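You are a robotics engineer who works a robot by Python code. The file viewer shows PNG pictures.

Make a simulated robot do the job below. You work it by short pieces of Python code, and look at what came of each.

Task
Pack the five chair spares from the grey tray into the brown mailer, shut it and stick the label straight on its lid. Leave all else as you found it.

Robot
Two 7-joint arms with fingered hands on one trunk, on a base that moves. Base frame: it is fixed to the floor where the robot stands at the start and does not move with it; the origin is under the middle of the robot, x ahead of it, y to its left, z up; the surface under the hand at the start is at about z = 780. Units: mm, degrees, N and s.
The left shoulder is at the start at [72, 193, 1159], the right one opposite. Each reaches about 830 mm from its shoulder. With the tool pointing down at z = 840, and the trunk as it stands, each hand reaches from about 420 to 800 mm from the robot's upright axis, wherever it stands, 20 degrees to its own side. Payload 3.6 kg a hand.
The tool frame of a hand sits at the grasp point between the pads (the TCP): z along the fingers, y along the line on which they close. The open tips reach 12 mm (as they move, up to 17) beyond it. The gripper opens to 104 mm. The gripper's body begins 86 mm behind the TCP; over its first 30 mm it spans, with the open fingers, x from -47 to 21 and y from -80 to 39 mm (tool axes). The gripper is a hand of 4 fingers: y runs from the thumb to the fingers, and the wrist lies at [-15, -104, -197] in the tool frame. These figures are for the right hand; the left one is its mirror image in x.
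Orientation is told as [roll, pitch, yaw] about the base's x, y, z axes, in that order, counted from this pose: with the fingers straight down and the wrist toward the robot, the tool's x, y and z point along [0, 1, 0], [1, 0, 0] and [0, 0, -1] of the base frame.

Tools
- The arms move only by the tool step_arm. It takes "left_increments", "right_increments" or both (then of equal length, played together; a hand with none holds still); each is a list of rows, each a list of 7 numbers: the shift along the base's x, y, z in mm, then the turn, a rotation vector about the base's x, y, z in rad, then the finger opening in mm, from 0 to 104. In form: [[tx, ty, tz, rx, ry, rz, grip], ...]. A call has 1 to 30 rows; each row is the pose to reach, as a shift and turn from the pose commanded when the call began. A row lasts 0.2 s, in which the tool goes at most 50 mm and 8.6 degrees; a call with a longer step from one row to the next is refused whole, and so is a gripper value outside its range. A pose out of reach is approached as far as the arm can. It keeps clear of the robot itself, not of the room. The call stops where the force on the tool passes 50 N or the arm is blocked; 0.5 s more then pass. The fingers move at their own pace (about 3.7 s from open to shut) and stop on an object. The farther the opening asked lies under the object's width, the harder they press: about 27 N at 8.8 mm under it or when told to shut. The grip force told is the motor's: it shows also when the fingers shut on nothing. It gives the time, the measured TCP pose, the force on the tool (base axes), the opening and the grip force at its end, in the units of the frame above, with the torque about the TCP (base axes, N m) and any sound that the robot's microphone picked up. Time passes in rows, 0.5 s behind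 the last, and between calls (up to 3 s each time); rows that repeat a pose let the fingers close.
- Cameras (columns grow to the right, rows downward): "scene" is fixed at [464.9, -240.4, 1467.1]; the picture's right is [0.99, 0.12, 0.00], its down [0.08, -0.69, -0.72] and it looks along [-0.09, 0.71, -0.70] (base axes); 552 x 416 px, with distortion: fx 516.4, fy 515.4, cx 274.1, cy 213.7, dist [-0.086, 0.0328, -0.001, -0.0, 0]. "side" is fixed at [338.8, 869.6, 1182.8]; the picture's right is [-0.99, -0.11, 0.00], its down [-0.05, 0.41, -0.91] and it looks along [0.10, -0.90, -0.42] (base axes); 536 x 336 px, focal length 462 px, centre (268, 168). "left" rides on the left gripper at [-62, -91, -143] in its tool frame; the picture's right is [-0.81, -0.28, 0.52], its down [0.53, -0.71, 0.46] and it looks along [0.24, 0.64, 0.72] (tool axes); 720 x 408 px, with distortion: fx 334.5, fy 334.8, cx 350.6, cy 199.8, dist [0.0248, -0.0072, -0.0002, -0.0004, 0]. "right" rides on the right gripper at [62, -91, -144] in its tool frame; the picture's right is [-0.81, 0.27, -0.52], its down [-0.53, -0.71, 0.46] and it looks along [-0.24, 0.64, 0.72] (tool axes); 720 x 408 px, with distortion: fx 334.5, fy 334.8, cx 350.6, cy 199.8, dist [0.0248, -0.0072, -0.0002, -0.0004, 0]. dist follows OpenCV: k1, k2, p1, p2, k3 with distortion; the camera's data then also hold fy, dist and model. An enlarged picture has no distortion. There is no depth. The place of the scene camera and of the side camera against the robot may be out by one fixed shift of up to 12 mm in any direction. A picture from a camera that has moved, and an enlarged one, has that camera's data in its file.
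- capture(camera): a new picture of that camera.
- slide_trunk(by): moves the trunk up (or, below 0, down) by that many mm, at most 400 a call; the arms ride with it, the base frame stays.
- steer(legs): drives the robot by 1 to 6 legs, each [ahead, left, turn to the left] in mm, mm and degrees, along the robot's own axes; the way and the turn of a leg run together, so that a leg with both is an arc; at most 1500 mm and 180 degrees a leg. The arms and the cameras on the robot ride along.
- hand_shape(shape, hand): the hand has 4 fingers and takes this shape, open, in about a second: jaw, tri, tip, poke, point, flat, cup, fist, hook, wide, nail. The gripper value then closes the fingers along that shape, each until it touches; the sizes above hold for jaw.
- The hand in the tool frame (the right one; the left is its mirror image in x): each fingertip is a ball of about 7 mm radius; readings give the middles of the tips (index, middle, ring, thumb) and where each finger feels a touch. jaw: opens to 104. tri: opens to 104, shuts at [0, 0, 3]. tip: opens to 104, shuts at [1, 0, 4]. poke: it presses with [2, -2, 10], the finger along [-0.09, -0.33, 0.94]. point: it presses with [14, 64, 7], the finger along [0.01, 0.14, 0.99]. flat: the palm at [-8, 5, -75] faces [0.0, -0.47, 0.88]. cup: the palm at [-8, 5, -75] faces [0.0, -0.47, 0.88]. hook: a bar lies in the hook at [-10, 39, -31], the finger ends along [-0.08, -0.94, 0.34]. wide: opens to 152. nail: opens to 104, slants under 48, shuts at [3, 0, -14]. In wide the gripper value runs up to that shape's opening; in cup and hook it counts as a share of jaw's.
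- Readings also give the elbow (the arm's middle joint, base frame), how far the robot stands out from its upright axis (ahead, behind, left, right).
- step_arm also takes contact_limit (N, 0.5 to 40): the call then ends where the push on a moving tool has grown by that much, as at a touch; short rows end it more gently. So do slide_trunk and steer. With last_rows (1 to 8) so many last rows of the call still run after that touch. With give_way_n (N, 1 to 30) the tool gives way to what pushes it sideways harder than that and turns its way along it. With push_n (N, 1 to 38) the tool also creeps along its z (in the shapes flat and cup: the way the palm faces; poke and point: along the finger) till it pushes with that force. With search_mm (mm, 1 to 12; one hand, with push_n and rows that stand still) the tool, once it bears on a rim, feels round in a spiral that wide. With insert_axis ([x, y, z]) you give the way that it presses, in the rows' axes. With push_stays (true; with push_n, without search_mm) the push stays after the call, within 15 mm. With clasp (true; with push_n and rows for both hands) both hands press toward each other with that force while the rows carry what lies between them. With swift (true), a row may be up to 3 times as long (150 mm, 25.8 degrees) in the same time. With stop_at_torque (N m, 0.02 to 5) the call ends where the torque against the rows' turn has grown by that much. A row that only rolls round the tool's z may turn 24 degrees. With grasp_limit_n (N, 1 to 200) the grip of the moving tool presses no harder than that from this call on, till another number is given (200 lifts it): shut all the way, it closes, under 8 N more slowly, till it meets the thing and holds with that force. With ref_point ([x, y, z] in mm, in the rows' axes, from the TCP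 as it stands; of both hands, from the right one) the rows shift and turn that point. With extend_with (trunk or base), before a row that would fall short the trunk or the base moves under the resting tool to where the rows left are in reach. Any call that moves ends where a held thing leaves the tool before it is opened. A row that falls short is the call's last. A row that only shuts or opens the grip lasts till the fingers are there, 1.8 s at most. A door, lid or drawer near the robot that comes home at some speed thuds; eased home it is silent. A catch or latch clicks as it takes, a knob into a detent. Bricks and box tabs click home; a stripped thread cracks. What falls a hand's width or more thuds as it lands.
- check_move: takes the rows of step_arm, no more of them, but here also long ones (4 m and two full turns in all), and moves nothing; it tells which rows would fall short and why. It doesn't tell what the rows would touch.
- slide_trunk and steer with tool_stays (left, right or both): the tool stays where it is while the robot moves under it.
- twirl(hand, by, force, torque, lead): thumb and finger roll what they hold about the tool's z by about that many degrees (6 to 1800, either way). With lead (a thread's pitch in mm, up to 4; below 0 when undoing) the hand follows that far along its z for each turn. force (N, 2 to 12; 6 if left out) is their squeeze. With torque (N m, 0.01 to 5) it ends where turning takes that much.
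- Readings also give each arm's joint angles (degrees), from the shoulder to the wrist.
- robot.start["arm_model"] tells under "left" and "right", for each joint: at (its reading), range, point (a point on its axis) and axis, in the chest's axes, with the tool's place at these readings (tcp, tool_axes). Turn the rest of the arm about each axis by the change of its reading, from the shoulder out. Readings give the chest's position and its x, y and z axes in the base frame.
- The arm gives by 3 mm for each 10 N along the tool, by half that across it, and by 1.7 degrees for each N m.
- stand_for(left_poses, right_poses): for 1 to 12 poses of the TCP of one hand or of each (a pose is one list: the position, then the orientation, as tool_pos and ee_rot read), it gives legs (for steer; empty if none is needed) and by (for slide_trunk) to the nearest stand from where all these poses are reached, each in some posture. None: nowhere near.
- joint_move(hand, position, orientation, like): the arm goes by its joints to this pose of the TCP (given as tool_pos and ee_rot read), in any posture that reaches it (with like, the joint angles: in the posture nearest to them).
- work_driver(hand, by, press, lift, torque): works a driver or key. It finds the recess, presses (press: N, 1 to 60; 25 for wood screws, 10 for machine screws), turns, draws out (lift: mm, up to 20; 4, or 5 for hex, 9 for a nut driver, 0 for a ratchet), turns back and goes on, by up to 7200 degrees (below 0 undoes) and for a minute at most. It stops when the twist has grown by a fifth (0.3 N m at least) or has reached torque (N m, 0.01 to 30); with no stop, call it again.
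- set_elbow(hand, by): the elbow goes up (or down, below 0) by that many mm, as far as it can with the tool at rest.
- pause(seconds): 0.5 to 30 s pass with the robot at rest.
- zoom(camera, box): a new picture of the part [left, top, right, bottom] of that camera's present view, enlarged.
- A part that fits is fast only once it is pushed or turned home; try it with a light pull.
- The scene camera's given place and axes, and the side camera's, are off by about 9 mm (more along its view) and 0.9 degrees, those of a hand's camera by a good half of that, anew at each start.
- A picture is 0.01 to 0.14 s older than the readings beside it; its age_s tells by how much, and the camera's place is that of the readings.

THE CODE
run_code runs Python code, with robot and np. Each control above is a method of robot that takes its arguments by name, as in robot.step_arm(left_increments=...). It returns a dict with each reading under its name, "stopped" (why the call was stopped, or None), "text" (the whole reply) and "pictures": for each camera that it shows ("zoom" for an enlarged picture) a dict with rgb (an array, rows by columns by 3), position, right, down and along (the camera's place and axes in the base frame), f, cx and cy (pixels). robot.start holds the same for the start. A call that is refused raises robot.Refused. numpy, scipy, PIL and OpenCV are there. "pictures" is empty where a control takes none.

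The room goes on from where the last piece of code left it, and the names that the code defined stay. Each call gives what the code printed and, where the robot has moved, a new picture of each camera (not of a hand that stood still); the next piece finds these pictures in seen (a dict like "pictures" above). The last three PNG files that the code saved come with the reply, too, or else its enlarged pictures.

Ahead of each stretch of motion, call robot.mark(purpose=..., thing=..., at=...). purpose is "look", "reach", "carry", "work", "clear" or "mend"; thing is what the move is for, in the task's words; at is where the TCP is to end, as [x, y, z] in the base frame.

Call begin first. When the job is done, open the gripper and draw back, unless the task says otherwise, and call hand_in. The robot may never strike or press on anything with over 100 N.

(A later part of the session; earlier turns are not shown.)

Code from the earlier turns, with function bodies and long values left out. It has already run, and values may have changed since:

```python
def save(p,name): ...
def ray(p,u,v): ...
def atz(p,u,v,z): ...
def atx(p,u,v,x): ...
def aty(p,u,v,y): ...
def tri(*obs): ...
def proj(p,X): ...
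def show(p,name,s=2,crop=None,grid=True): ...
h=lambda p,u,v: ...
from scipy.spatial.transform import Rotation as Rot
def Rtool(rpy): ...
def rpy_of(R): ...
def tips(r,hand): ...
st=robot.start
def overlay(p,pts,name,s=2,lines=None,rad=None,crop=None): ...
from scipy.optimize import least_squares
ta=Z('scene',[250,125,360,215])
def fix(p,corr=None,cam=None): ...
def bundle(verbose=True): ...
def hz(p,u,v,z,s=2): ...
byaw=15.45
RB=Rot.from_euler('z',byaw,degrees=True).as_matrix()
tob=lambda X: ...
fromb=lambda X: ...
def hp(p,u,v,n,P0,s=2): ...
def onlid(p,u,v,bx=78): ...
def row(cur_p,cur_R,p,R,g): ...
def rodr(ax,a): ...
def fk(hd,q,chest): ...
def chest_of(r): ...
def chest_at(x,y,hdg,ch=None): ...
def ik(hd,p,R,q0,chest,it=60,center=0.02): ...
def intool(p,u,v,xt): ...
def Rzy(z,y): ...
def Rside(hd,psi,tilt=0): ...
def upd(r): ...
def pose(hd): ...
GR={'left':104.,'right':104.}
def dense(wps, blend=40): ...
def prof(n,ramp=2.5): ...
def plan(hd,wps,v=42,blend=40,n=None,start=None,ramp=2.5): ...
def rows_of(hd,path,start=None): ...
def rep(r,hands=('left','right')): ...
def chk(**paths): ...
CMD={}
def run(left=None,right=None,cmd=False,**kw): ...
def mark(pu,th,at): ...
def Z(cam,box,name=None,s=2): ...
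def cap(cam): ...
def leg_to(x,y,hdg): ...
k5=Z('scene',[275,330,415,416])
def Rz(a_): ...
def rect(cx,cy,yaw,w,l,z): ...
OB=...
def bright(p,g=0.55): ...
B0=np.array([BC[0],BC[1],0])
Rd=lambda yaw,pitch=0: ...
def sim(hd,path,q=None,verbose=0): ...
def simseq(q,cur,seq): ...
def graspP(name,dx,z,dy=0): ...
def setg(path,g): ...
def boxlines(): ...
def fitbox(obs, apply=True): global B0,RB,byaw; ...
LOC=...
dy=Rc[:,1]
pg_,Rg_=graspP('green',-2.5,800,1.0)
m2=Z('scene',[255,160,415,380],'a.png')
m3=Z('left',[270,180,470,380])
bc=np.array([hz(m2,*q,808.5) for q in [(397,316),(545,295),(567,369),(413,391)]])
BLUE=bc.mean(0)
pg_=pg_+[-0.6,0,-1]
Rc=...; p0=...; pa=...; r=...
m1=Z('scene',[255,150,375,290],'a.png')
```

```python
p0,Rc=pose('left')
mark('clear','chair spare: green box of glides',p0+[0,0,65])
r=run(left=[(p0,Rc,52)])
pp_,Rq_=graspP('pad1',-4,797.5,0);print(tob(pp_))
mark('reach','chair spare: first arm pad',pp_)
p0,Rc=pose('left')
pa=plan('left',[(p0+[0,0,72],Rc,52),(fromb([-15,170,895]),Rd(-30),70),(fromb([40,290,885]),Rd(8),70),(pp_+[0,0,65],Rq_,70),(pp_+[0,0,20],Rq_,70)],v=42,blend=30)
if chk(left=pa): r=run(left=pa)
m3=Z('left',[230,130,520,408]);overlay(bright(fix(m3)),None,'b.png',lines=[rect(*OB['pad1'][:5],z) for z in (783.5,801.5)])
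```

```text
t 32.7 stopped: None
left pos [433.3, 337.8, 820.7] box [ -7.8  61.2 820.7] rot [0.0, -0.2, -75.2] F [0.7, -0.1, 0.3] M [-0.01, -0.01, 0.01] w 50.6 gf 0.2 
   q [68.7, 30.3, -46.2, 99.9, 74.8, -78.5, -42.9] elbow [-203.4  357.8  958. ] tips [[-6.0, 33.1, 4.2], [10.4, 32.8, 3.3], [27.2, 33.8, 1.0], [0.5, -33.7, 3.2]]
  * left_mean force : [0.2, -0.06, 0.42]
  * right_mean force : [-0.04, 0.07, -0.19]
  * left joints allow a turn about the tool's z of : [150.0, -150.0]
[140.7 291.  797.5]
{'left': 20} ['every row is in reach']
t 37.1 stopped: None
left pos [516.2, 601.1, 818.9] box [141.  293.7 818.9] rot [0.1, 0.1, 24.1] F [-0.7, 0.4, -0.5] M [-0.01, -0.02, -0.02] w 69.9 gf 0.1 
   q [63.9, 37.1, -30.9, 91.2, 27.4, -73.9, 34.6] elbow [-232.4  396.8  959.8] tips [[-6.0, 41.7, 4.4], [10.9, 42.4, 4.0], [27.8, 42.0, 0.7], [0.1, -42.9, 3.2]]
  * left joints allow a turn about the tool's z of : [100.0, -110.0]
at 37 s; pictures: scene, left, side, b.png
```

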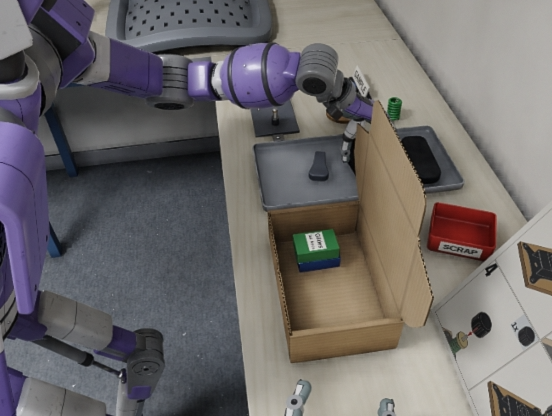

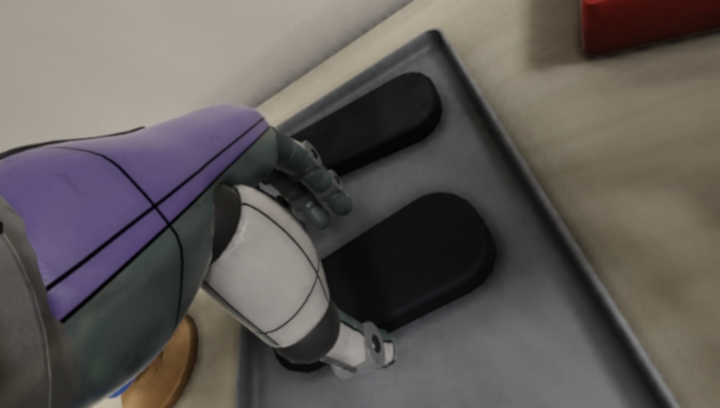

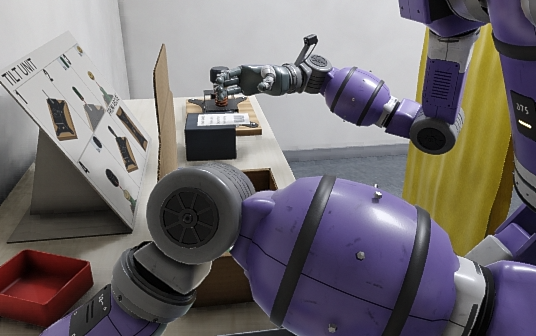

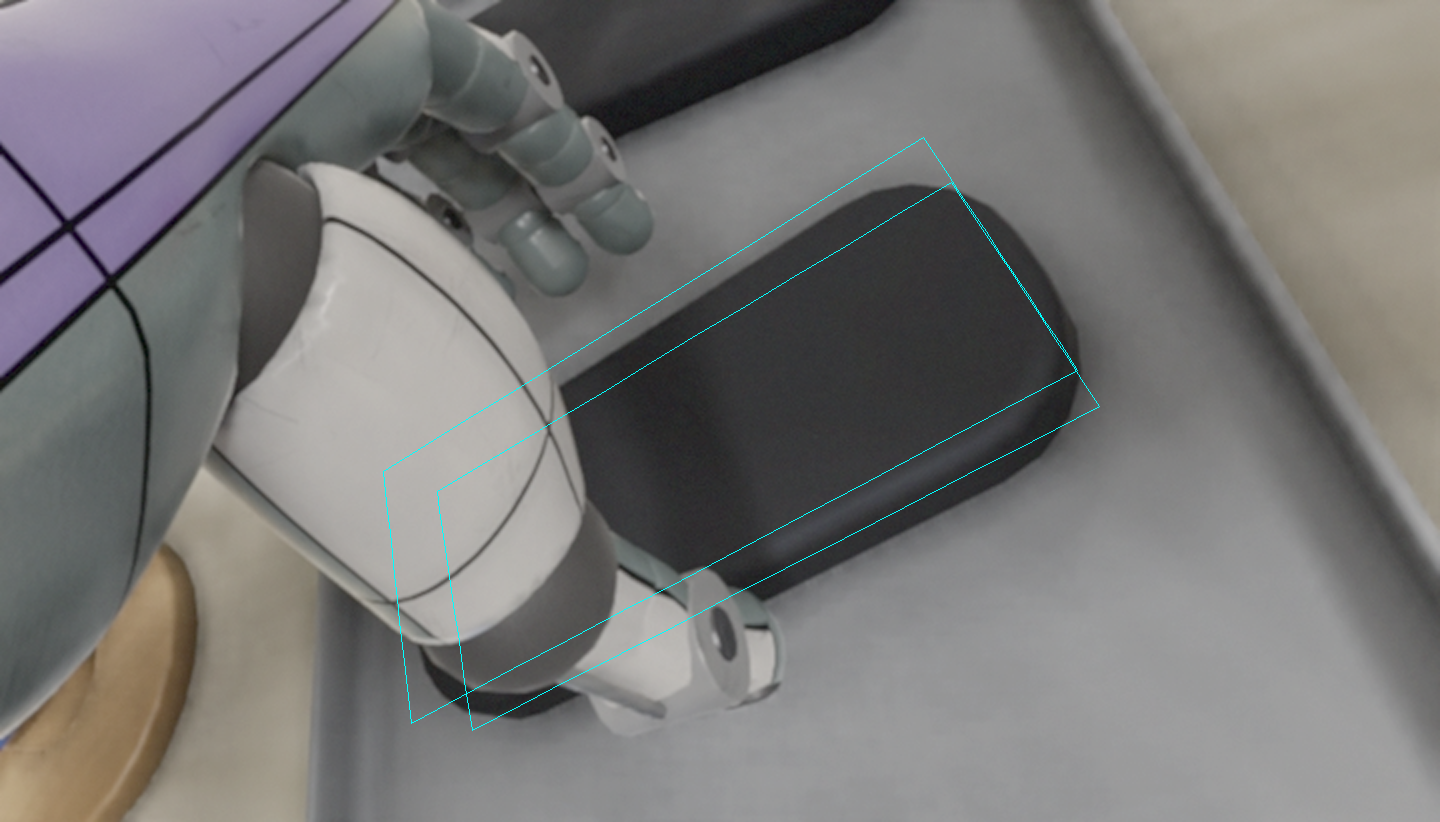

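```python
p0,Rc=pose('left')
print([((hz(m3,u,v,z)-p0)@Rc) for u,v,z in [(1020,245,800),(985,200,800),(700,298,801),(900,535,784.5),(425,655,800),(480,712,795)]])
CMD['left']=(0.5*(CMD['left'][0]+p0)*0+p0,CMD['left'][1]);CMD['right']=pose('right')
def plan(hd,wps,v=42,blend=40,n=None,start=None,ramp=2.5,g0=None):
    p0,R0_=start or CMD[hd]
    ev,Lt=dense([(p0,R0_,GR[hd] if g0 is None else g0)]+[(np.array(w[0],float),w[1],w[2]) for w in wps],blend)
    if n is None:
        n=1
        while np.diff(np.r_[0,prof(n,ramp)]).max()*Lt>v: n+=1
    return [ev(s*Lt) for s in prof(n,ramp)]
def rows_of(hd,path,start=None):
    p0,R0_=start or CMD[hd]; return [row(p0,R0_,*w) for w in path]
def rep(r,hands=('left','right')):
    print('t',r.get('t'),'stopped:',r.get('stopped'))
    for hd in hands:
        if hd+'_tool_pos' in r:
            print(hd,'pos',r[hd+'_tool_pos'],'box',tob(r[hd+'_tool_pos']),'cmd',tob(CMD[hd][0]),'rot',r[hd+'_ee_rot'],'F',r[hd+'_ft_force'],'M',r.get(hd+'_moment'),'w',r[hd+'_gripper_width'],'gf',r[hd+'_grasp_force'],'\n   q',r[hd+'_joint angles'],'elbow',tob(r[hd+'_elbow']),'tips',r[hd+'_fingertips'])
    for k,v in r.items():
        if k not in st and 'allow a turn' not in k and not k.startswith('stopped'): print('  *',k,':',v)
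def run(left=None,right=None,free=True,**kw):
    paths={k:v for k,v in (('left',left),('right',right)) if v is not None}
    r=robot.step_arm(**{hd+'_increments':rows_of(hd,p) for hd,p in paths.items()},**kw); upd(r)
    for hd,p in paths.items():
        moved=np.linalg.norm(np.array(p[-1][0])-CMD[hd][0])>3
        GR[hd]=p[-1][2]; pm,Rm=pose(hd)
        if r['stopped'] or np.linalg.norm(pm-p[-1][0])>6 or 'push_n' in kw: CMD[hd]=(pm,Rm)
        else:
            al=0.35 if (moved and free) else 0
            CMD[hd]=((1-al)*np.array(p[-1][0])+al*pm,Rot.from_rotvec(al*Rot.from_matrix(Rm@p[-1][1].T).as_rotvec()).as_matrix()@p[-1][1])
    rep(r,paths); return r
pp_,Rq_=graspP('pad1',-5,797,-2)
r=run(left=plan('left',[(pp_,Rq_,70)],n=3))
if not r['stopped'] and np.linalg.norm(r['left_ft_force'])<4:
    r=run(left=[(*CMD['left'],0)],grasp_limit_n=14)
m3=Z('left',[230,130,520,408]);show(bright(m3),'b.png')
```

```text
[array([-71.2,  -3.2,  18.8]), array([-70.7,   8.1,  18.8]), array([-14.3,  21.7,  17.8]), array([-27.4, -32.2,  34.4]), array([ 66.2, -16.3,  19. ]), array([ 59. , -29.5,  24.1])]
t 38.0 stopped: None
left pos [514.9, 595.0, 795.6] box [138.2 288.2 795.6] cmd [138.7 289.1 796.5] rot [-0.1, 0.0, 24.0] F [0.3, 0.0, -0.5] M [-0.01, -0.04, -0.03] w 69.9 gf 0.0 
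   q [62.1, 36.1, -31.5, 89.8, 25.5, -71.2, 35.2] elbow [-235.4  387.5  955.1] tips [[-6.0, 41.7, 4.4], [10.9, 42.4, 4.0], [27.8, 42.0, 0.7], [0.1, -42.9, 3.2]]
t 39.7 stopped: None
left pos [514.8, 595.2, 795.5] box [138.1 288.4 795.5] cmd [138.7 289.1 796.5] rot [-0.1, 0.0, 24.0] F [-0.3, 0.5, 0.6] M [0.01, 0.0, -0.01] w 48.9 gf 13.6 
   q [62.1, 36.2, -31.5, 89.8, 25.5, -71.1, 35.2] elbow [-235.4  387.5  955.1] tips [[-5.9, 30.7, 4.0], [11.1, 31.6, 4.5], [27.8, 29.6, 0.1], [-0.6, -35.0, 2.9]]
  * left_mean force : [0.06, -0.04, 0.08]
  * left_touch : [[-5.4, 26.0, 4.1], [11.3, 25.6, 5.4], [28.5, 25.3, -0.2], [-1.3, -29.9, 2.8]]
  * right_mean force : [-0.13, 0.21, -0.08]
at 40 s; pictures: scene, left, side, b.png
```

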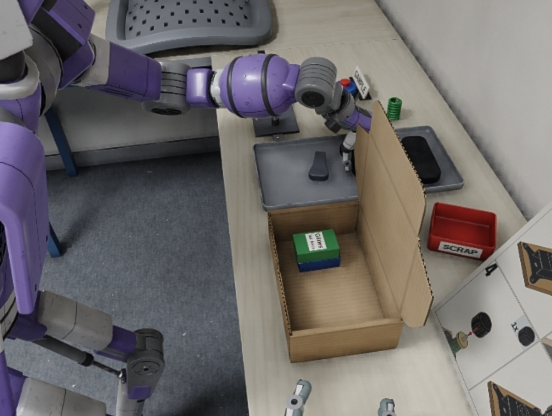

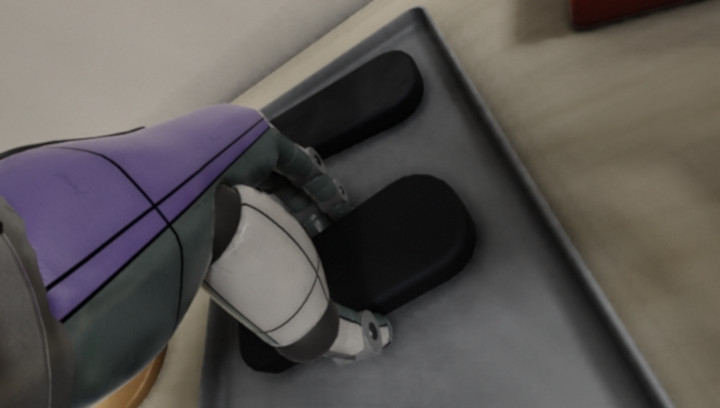

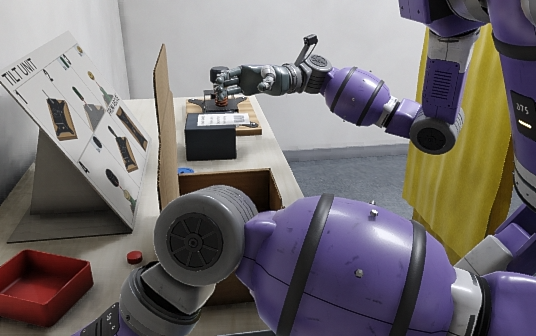

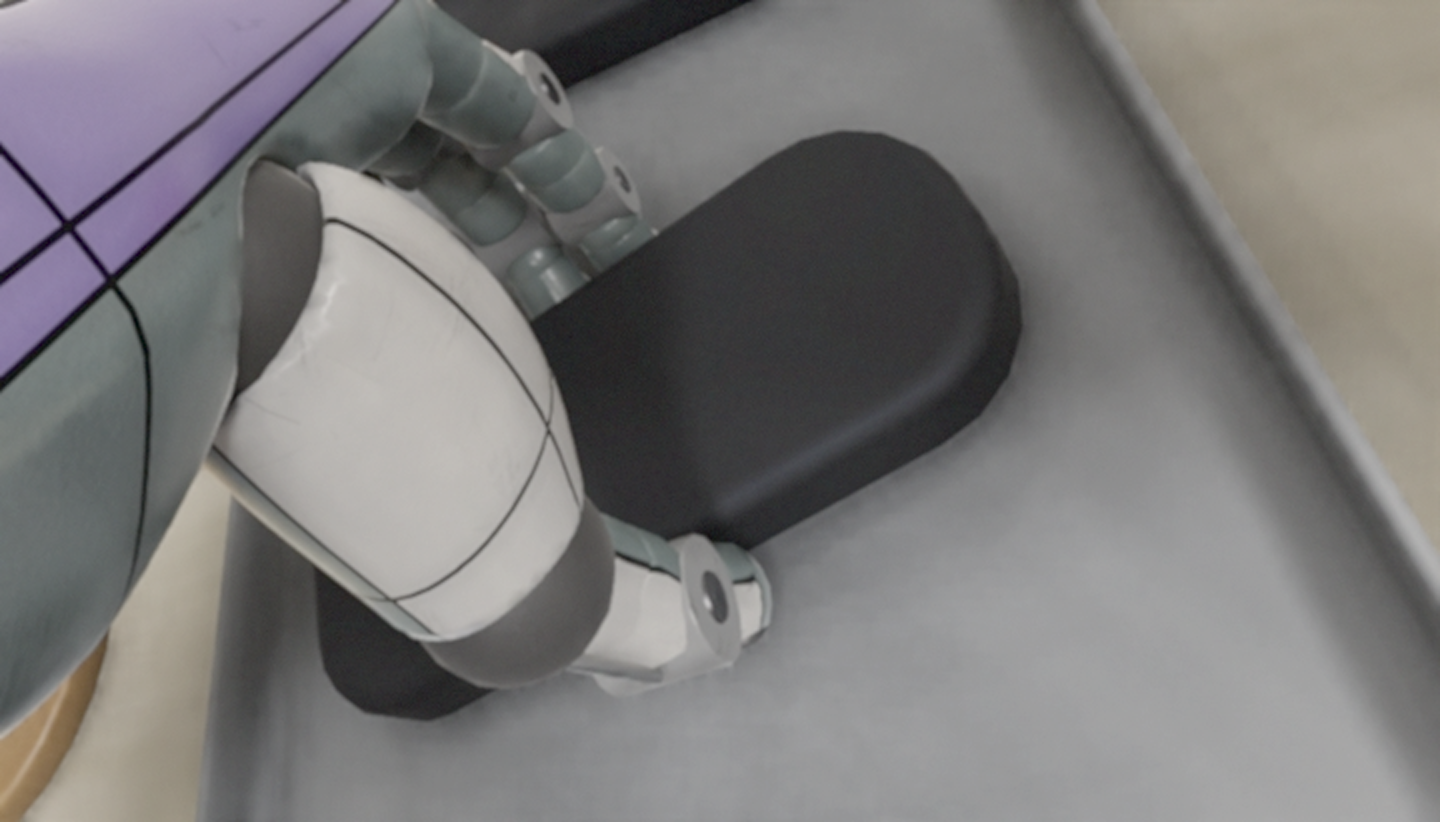

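```python
p0,Rc=pose('left')
print([((hz(m3,u,v,z)-p0)@Rc) for u,v,z in [(985,222,800),(955,180,800),(318,620,800),(318,575,800)]])
Rp=Rd(byaw);tgt=fromb([0,-31,794.5]);mark('carry','chair spare: first arm pad',tgt)
pa=plan('left',[(p0+[0,0,50],Rc,0),(fromb([-5,285,888]),Rp,0),(fromb([-3,-42,888]),Rp,0),(fromb([0,-42,872]),Rp,0)],v=42,blend=35)
if chk(left=pa):
    sim('left',pa,verbose=4);r=run(left=pa)
m1=Z('scene',[255,200,415,350],'a.png');m2=Z('side',[160,120,320,260],'b.png')
```

```text
[array([-65.2,  -7.3,  -4.4]), array([-65. ,   2.1,  -4.4]), array([75.5, -9. , -4.6]), array([74.9, -0.4, -4.6])]
{'left': 16} ['every row is in reach']
    [139. 289. 804.] [ 63.  37. -31.  91.  26. -72.  35.] 0 elbow [-233.  392.  956.] wrist [  33.  288. 1002.]
    [ 40. 286. 875.] [ 54.  52. -25. 120.  37. -82.  41.] 0 elbow [-291.  456.  986.] wrist [ -65.  296. 1072.]
    [ -4. 173. 888.] [ 62.  42. -40. 132.  29. -98.  54.] 0 elbow [-246.  413.  966.] wrist [-109.  188. 1085.]
    [ -3.  13. 888.] [  79.   18.  -63.  120.   20. -108.   69.] 0 elbow [-157.  289.  970.] wrist [-108.   28. 1085.]
    [ -0. -42. 872.] [  85.   11.  -73.  110.   22. -104.   78.] 0 elbow [-135.  250.  990.] wrist [-105.  -27. 1069.]
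t 43.3 stopped: None
left pos [467.9, 241.0, 871.4] box [  0.4 -41.3 871.4] cmd [  0.1 -41.7 871.8] rot [0.3, 0.0, 15.1] F [-0.7, 0.1, 0.0] M [0.02, 0.0, 0.0] w 48.2 gf 13.6 
   q [77.4, 8.5, -66.2, 110.3, 14.7, -106.6, 69.5] elbow [-156.2  238.6  961.6] tips [[-5.9, 30.7, 4.0], [11.1, 31.6, 4.5], [27.8, 29.6, 0.1], [0.5, -34.5, 2.9]]
  * left_touch : [[-5.8, 26.0, 3.7], [10.9, 26.8, 4.4], [29.0, 25.3, 0.1], [0.3, -29.7, 3.1]]
at 43 s; pictures: scene, left, side, a.png, b.png
```

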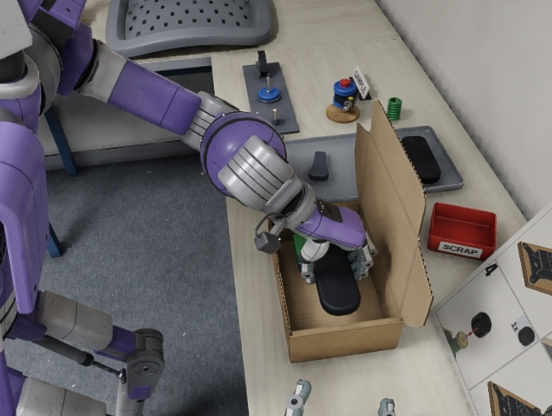

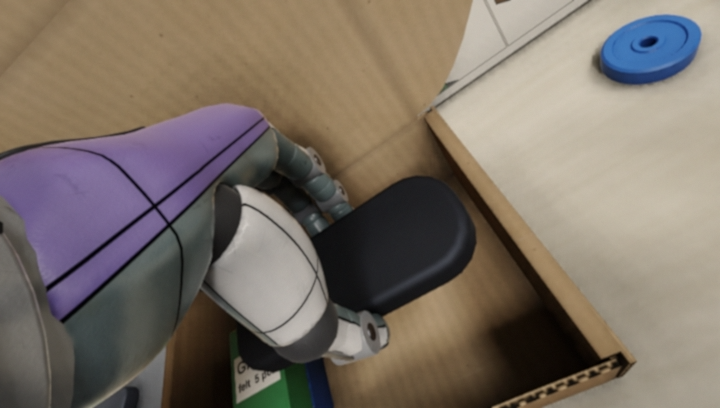

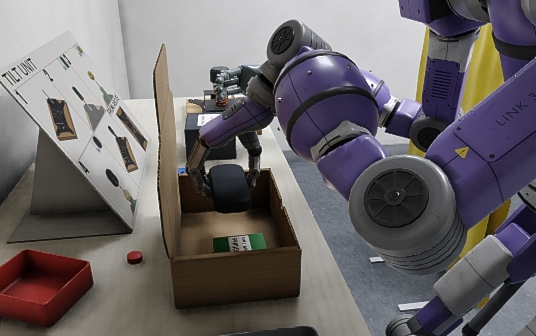

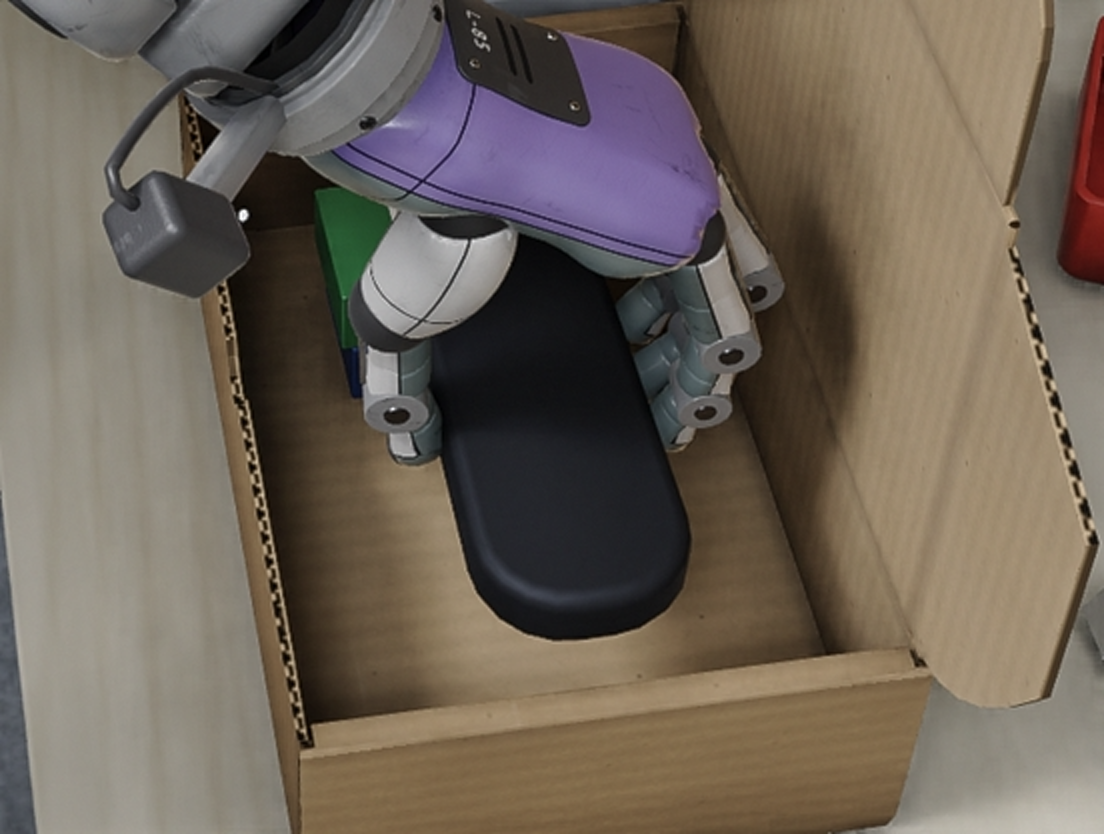

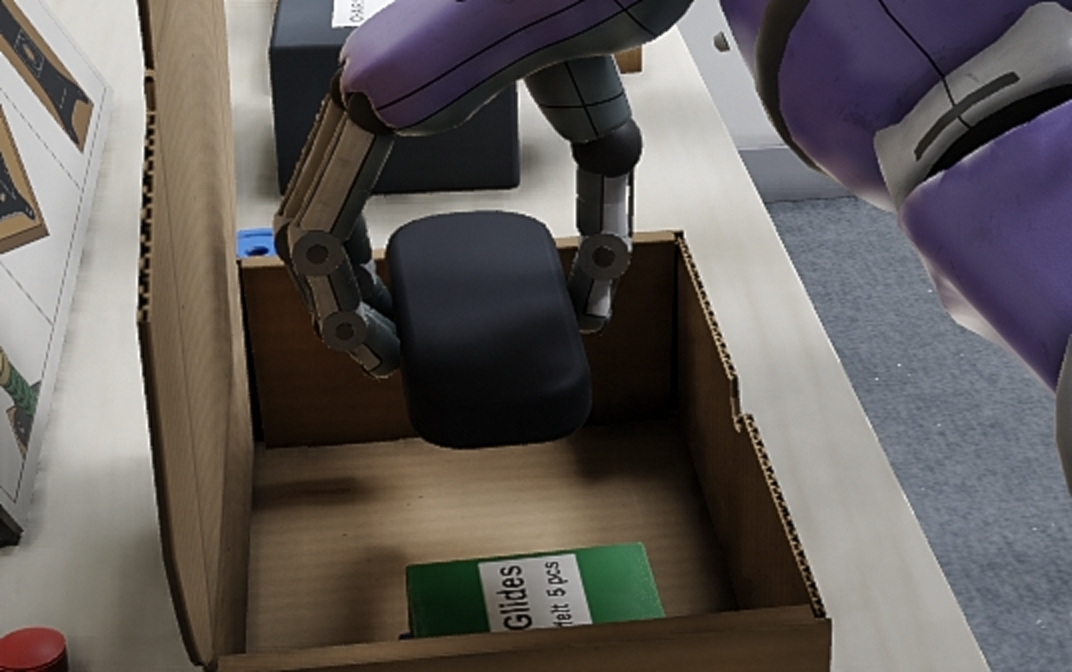

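```python
pa=plan('left',[(fromb([-3,-43,862]),Rp,0),(fromb([-3,-43,799]),Rp,0),(fromb([-3,-32,798.5]),Rp,0)],v=20,blend=6)
r=run(left=pa)
if not r['stopped']:
    r=run(left=plan('left',[(fromb([-3,-30,790]),Rp,0)],n=4,ramp=0.5),contact_limit=2.5)
m1=Z('scene',[255,200,415,370],'a.png');m2=Z('side',[160,150,320,290],'b.png')
```

```text
t 45.0 stopped: None
left pos [463.0, 247.9, 797.6] box [ -2.6 -33.3 797.6] cmd [ -2.9 -32.5 798.2] rot [0.2, -0.1, 15.0] F [0.1, 0.1, 0.0] M [-0.02, 0.03, 0.01] w 48.5 gf 13.9 
   q [71.4, 12.1, -71.3, 106.4, 9.3, -96.3, 72.0] elbow [-182.   256.9  934.2] tips [[-5.6, 29.9, 4.0], [11.1, 31.6, 4.5], [27.5, 30.6, 0.4], [1.5, -34.9, 2.6]]
  * left_touch : [[-5.9, 26.8, 4.4], [9.8, 26.7, 4.8], [27.1, 25.9, 0.4], [0.9, -29.3, 2.5]]
t 46.3 stopped: stopped in row 4 (left hand): the force on the tool changed by as much as was asked; the commanded pose now lies on the row's line, as far along as the tool got
left pos [460.9, 249.7, 794.5] box [ -4.1 -31.  794.5] cmd [ -4.1 -31.  794.5] rot [0.2, -0.1, 15.0] F [0.1, 1.0, 0.4] M [0.0, -0.03, -0.03] w 48.8 gf 13.9 
   q [71.1, 12.3, -71.3, 106.3, 9.0, -95.9, 72.0] elbow [-181.   259.2  935.9] tips [[-5.6, 29.9, 4.0], [9.7, 30.9, 3.7], [27.5, 30.6, 0.4], [0.0, -34.7, 2.6]]
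  * left_touch : [[-7.5, 26.4, 3.7], [10.8, 25.6, 3.8], [26.9, 24.9, 0.2], [0.5, -30.4, 3.0]]
at 46 s; pictures: scene, left, side, a.png, b.png
```

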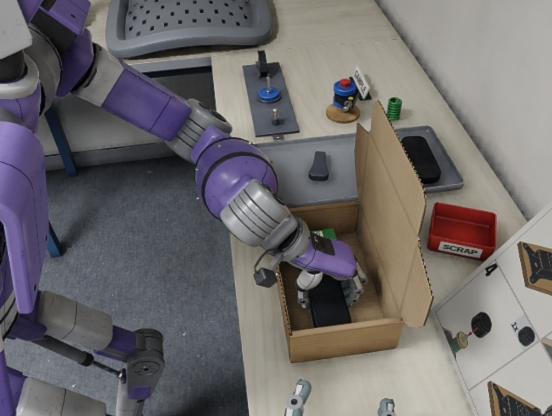

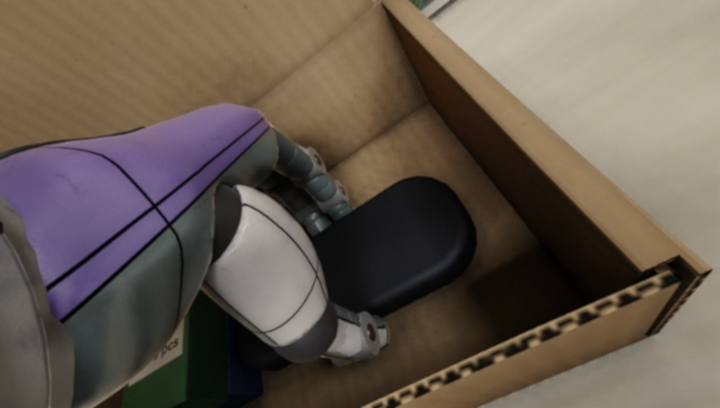

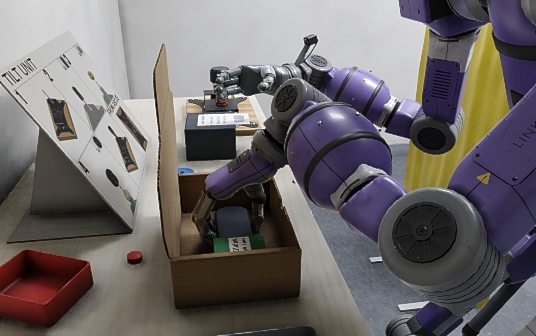

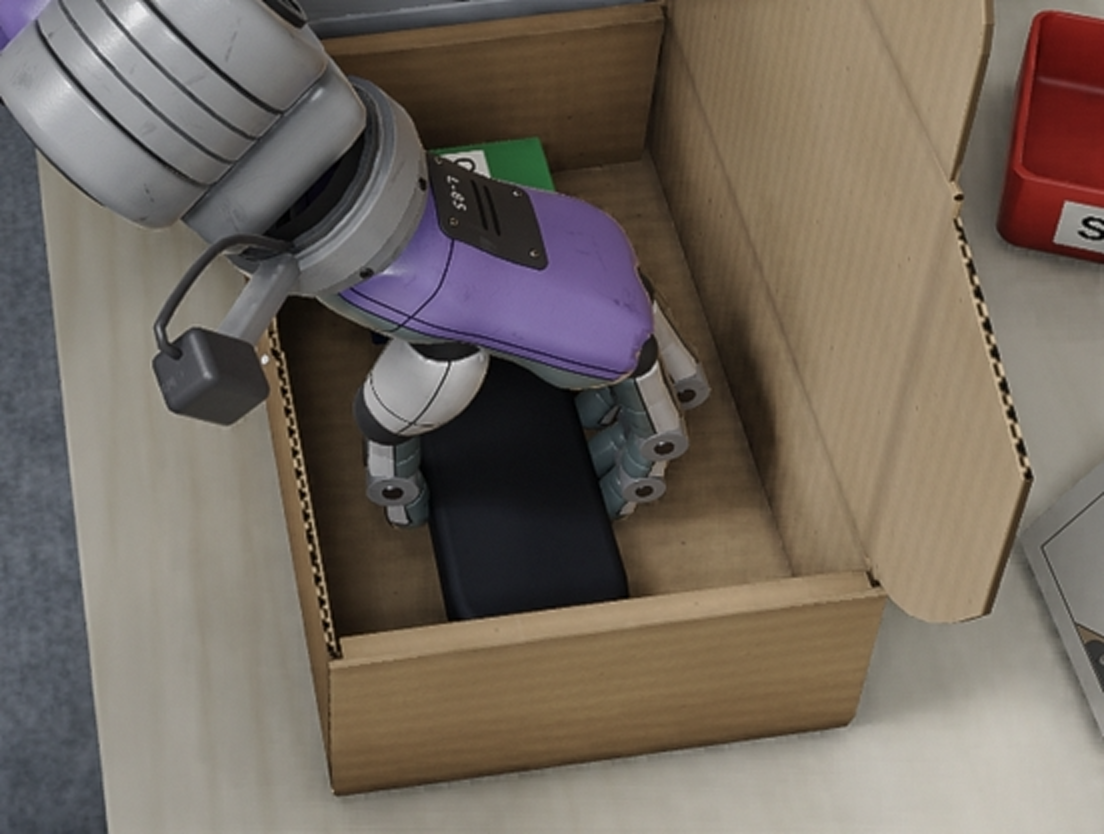

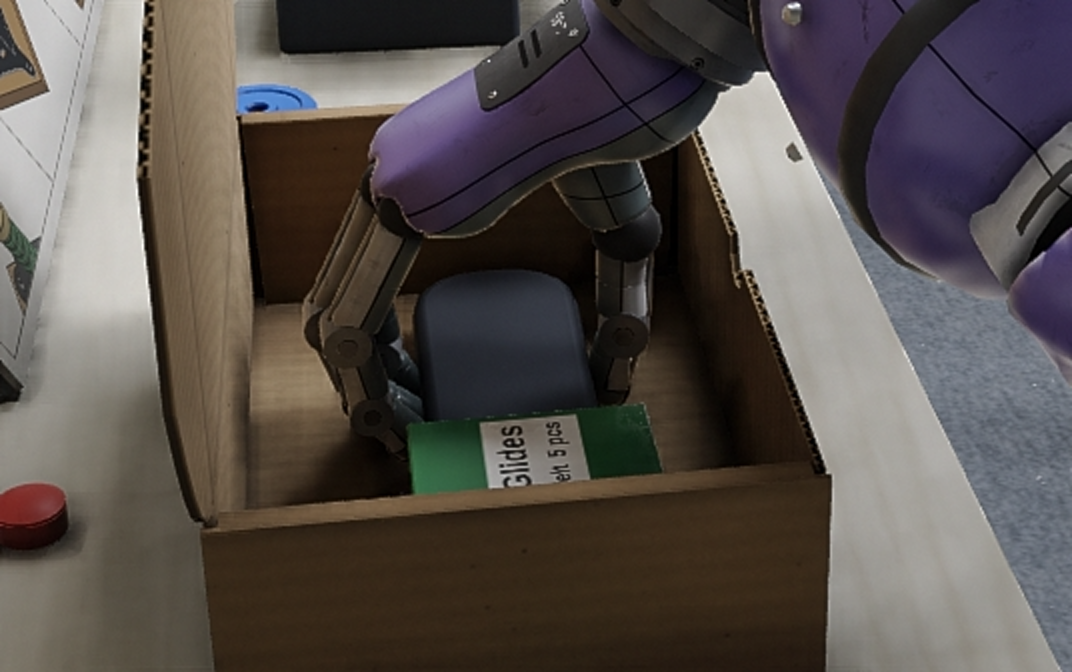

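```python
print('green left edge',tob(hz(m1,540,139,830)),'right edge',tob(hz(m2,645,405,830)))
p0,Rc=CMD['left']
mark('clear','chair spare: first arm pad',p0+[0,0,85])
r=run(left=[(p0,Rc,65)])
pp_,Rq_=graspP('pad2',-5,796,-1);print(tob(pp_))
mark('reach','chair spare: second arm pad',pp_)
pa=plan('left',[(p0+[0,0,95],Rc,65),(fromb([-3,285,890]),Rd(14),70),(pp_+[0,0,70],Rq_,70),(pp_+[0,0,22],Rq_,70)],v=44,blend=45)
if chk(left=pa): r=run(left=pa)
m3=Z('left',[230,130,520,408]);overlay(bright(fix(m3)),None,'b.png',lines=[rect(*OB['pad2'][:5],z) for z in (783.5,801.5)])
m1=Z('scene',[255,200,415,370],'a.png')
```

```text
green left edge [ 28.2  88.9 830. ] right edge [-42.4  42.5 830. ]
t 47.5 stopped: None
left pos [460.8, 249.5, 794.5] box [ -4.3 -31.2 794.5] cmd [ -4.1 -31.  794.5] rot [0.2, -0.1, 15.0] F [0.5, -0.9, 0.0] M [0.0, -0.01, -0.01] w 66.8 gf 0.1 
   q [71.1, 12.3, -71.3, 106.3, 9.1, -96.0, 72.0] elbow [-184.2  255.   934.4] tips [[-5.6, 40.3, 3.1], [10.6, 41.7, 3.7], [26.8, 39.5, 0.1], [-0.2, -40.8, 3.9]]
  * left_mean force : [-0.13, -0.26, 0.72]
  * left_touch : [None, [7.2, 42.5, 12.7], None, None]
  * right_mean force : [0.12, -0.14, -0.13]
[256.6 281.4 796. ]
{'left': 19} ['every row is in reach']
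t 51.7 stopped: None
left pos [632.7, 619.8, 820.2] box [258.4 281.3 820.2] cmd [257.3 281.4 818.8] rot [-0.5, 0.3, 11.6] F [-0.4, -0.2, -0.7] M [-0.02, 0.02, -0.03] w 69.8 gf 0.0 
   q [89.4, 23.8, -44.5, 43.9, 45.7, -54.0, 6.0] elbow [-133.2  324.9 1032.8] tips [[-6.7, 40.5, 4.2], [10.7, 41.1, 3.8], [26.2, 41.3, 0.0], [0.2, -42.6, 2.7]]
at 52 s; pictures: scene, left, side, b.png, a.png
```

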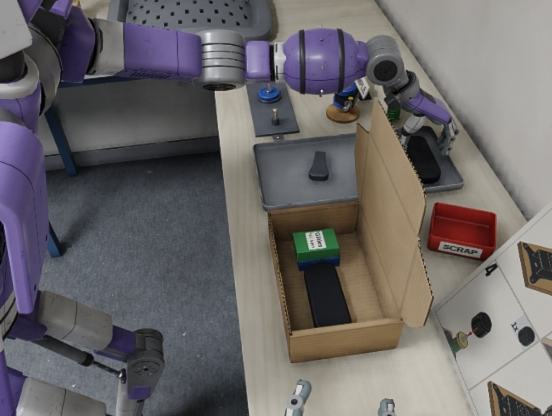

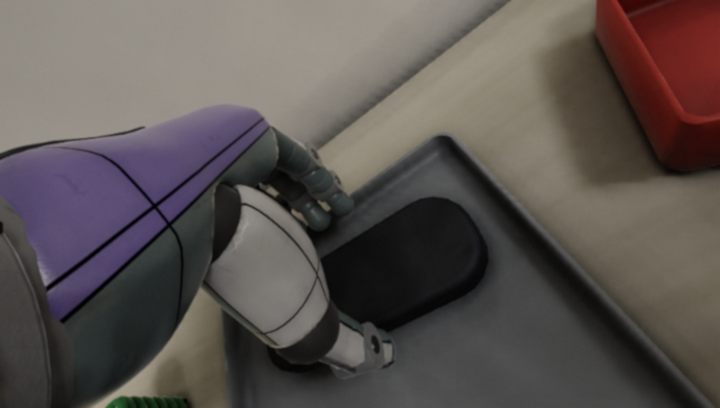

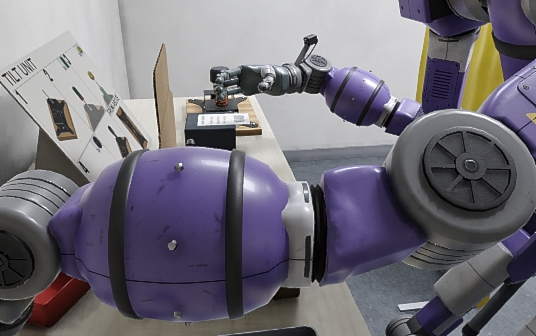

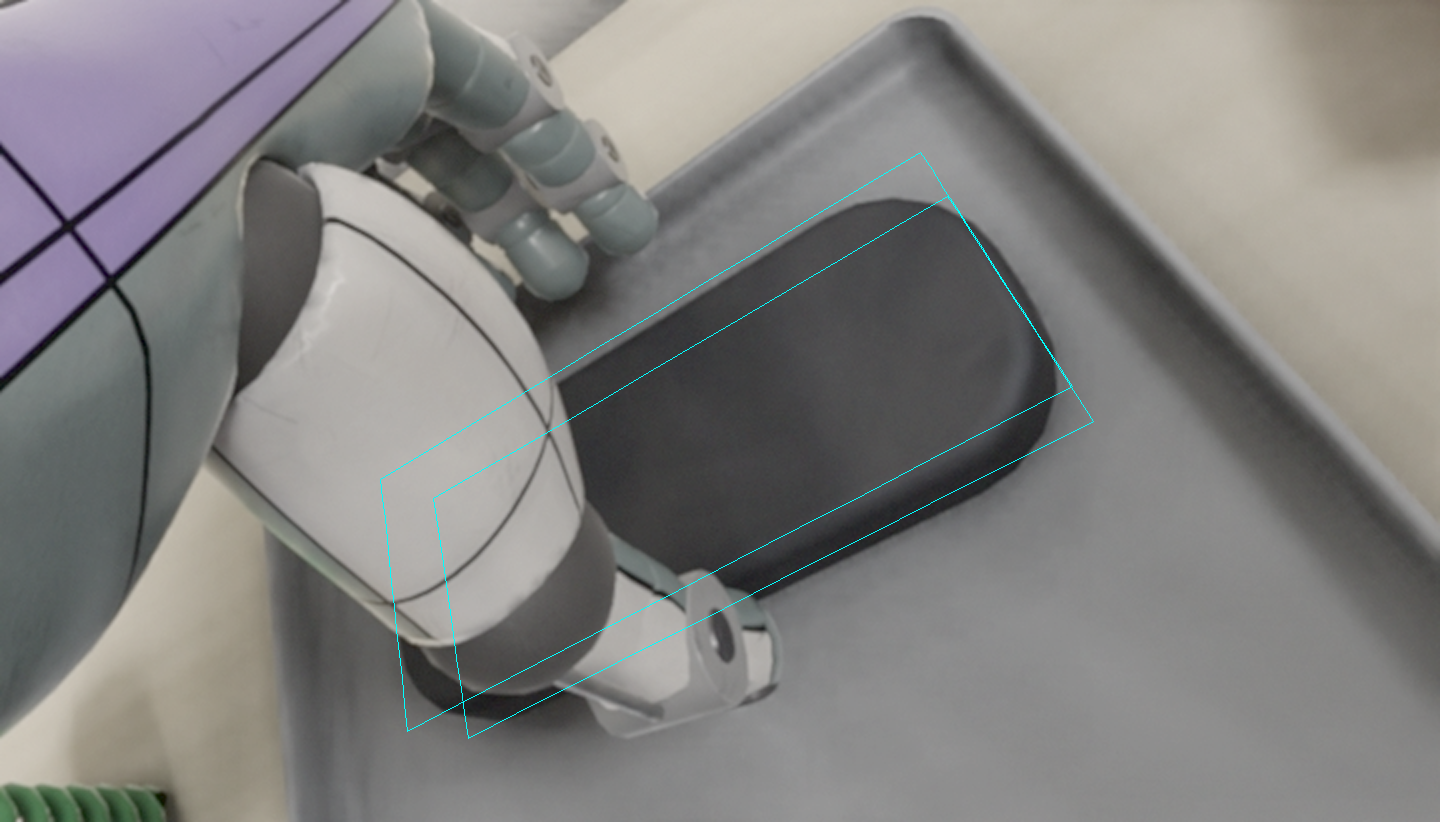

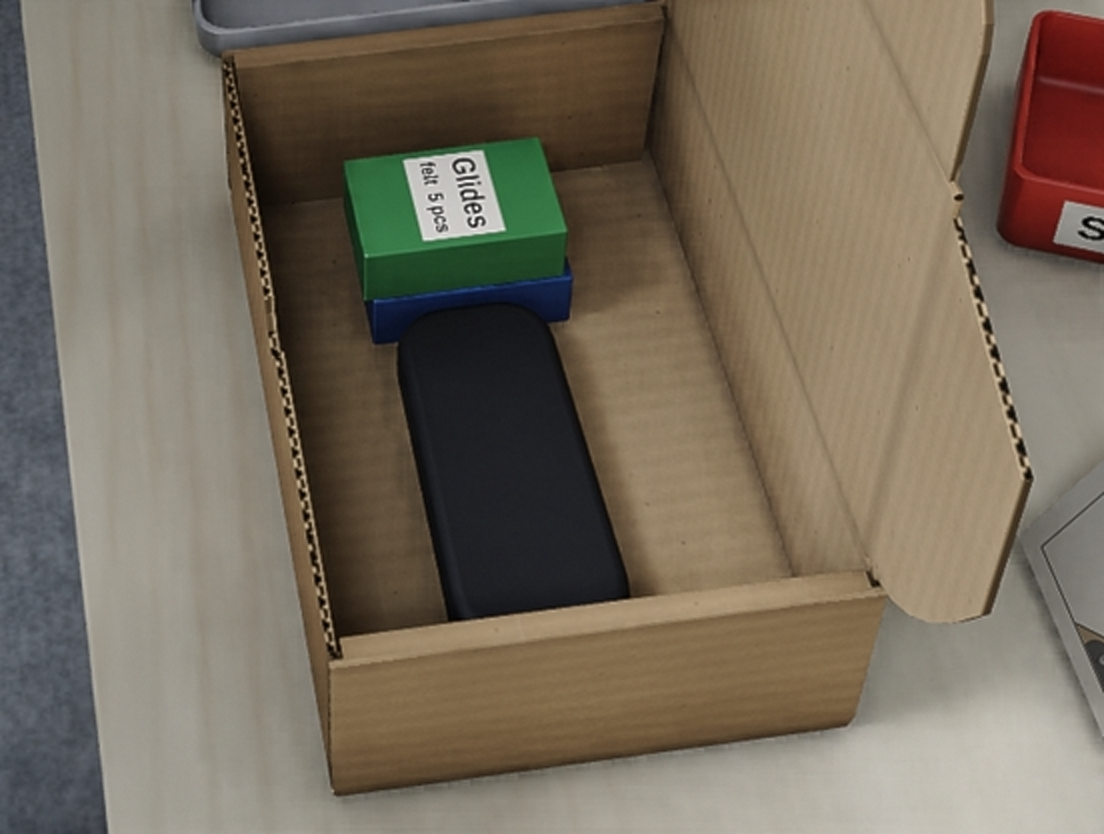

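```python
pp_,Rq_=graspP('pad2',-5,796.5,-3)
r=run(left=setg(plan('left',[(pp_,Rq_,65)],n=3),65))
if not r['stopped'] and np.linalg.norm(r['left_ft_force'])<4:
    r=run(left=[(*CMD['left'],0)])
m3=Z('left',[230,130,520,408]);show(bright(m3),'b.png')
if 45<r['left_gripper_width']<56:
    p0,Rc=CMD['left'];zg=pose('left')[0][2]
    Rp=Rd(byaw);tgt=fromb([-4,-31,zg+17]);mark('carry','chair spare: second arm pad',tgt)
    pa=plan('left',[(p0+[0,0,55],Rc,0),(fromb([-5,285,888]),Rp,0),(fromb([-4,-38,888]),Rp,0),(fromb([-4,-38,872]),Rp,0)],v=44,blend=35)
    if chk(left=pa): r=run(left=pa)
    m1=Z('scene',[255,200,415,350],'a.png')
```

```text
t 52.8 stopped: None
left pos [630.7, 618.2, 798.2] box [256.  280.3 798.2] cmd [255.1 281.1 797.1] rot [-0.4, 0.2, 11.5] F [-0.2, 0.1, -1.1] M [0.01, -0.03, 0.05] w 65.3 gf 0.0 
   q [87.7, 23.0, -44.4, 42.2, 45.2, -51.3, 5.4] elbow [-133.9  321.1 1023.7] tips [[-6.0, 39.2, 4.5], [11.3, 38.3, 4.1], [26.9, 40.9, 0.0], [-0.2, -40.2, 3.3]]
t 54.2 stopped: None
left pos [630.7, 618.1, 797.9] box [256.  280.2 797.9] cmd [255.1 281.1 797.1] rot [-0.4, 0.2, 11.6] F [0.1, 0.9, 0.2] M [-0.02, -0.04, 0.01] w 49.0 gf 14.2 
   q [87.7, 23.0, -44.4, 42.3, 45.2, -51.2, 5.4] elbow [-134.6  319.8 1023.2] tips [[-6.0, 32.2, 3.9], [10.4, 31.5, 3.4], [28.1, 31.5, -0.7], [-1.1, -33.7, 3.4]]
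  * left_mean force : [0.24, -0.06, 0.09]
  * left_touch : [[-6.3, 27.0, 4.5], [10.4, 25.9, 4.4], [25.9, 25.8, -0.2], [-0.7, -29.3, 4.0]]
  * right_mean force : [-0.32, -0.19, -0.03]
{'left': 18} ['every row is in reach']
t 58.3 stopped: None
left pos [461.5, 243.7, 872.7] box [ -5.1 -37.  872.7] cmd [ -4.4 -37.6 872.2] rot [0.2, 0.0, 15.0] F [0.2, 0.5, -0.6] M [0.03, -0.02, 0.04] w 48.4 gf 13.8 
   q [81.8, 11.1, -70.9, 112.0, 19.5, -105.7, 75.2] elbow [-140.7  251.8  982.5] tips [[-6.5, 30.2, 4.0], [10.4, 31.5, 3.4], [28.1, 31.5, -0.7], [0.4, -34.8, 3.5]]
  * left_touch : [[-6.0, 26.6, 4.0], [10.7, 25.9, 3.7], [27.3, 26.1, 0.0], [0.3, -30.1, 2.8]]
at 58 s; pictures: scene, left, side, b.png, a.png
```

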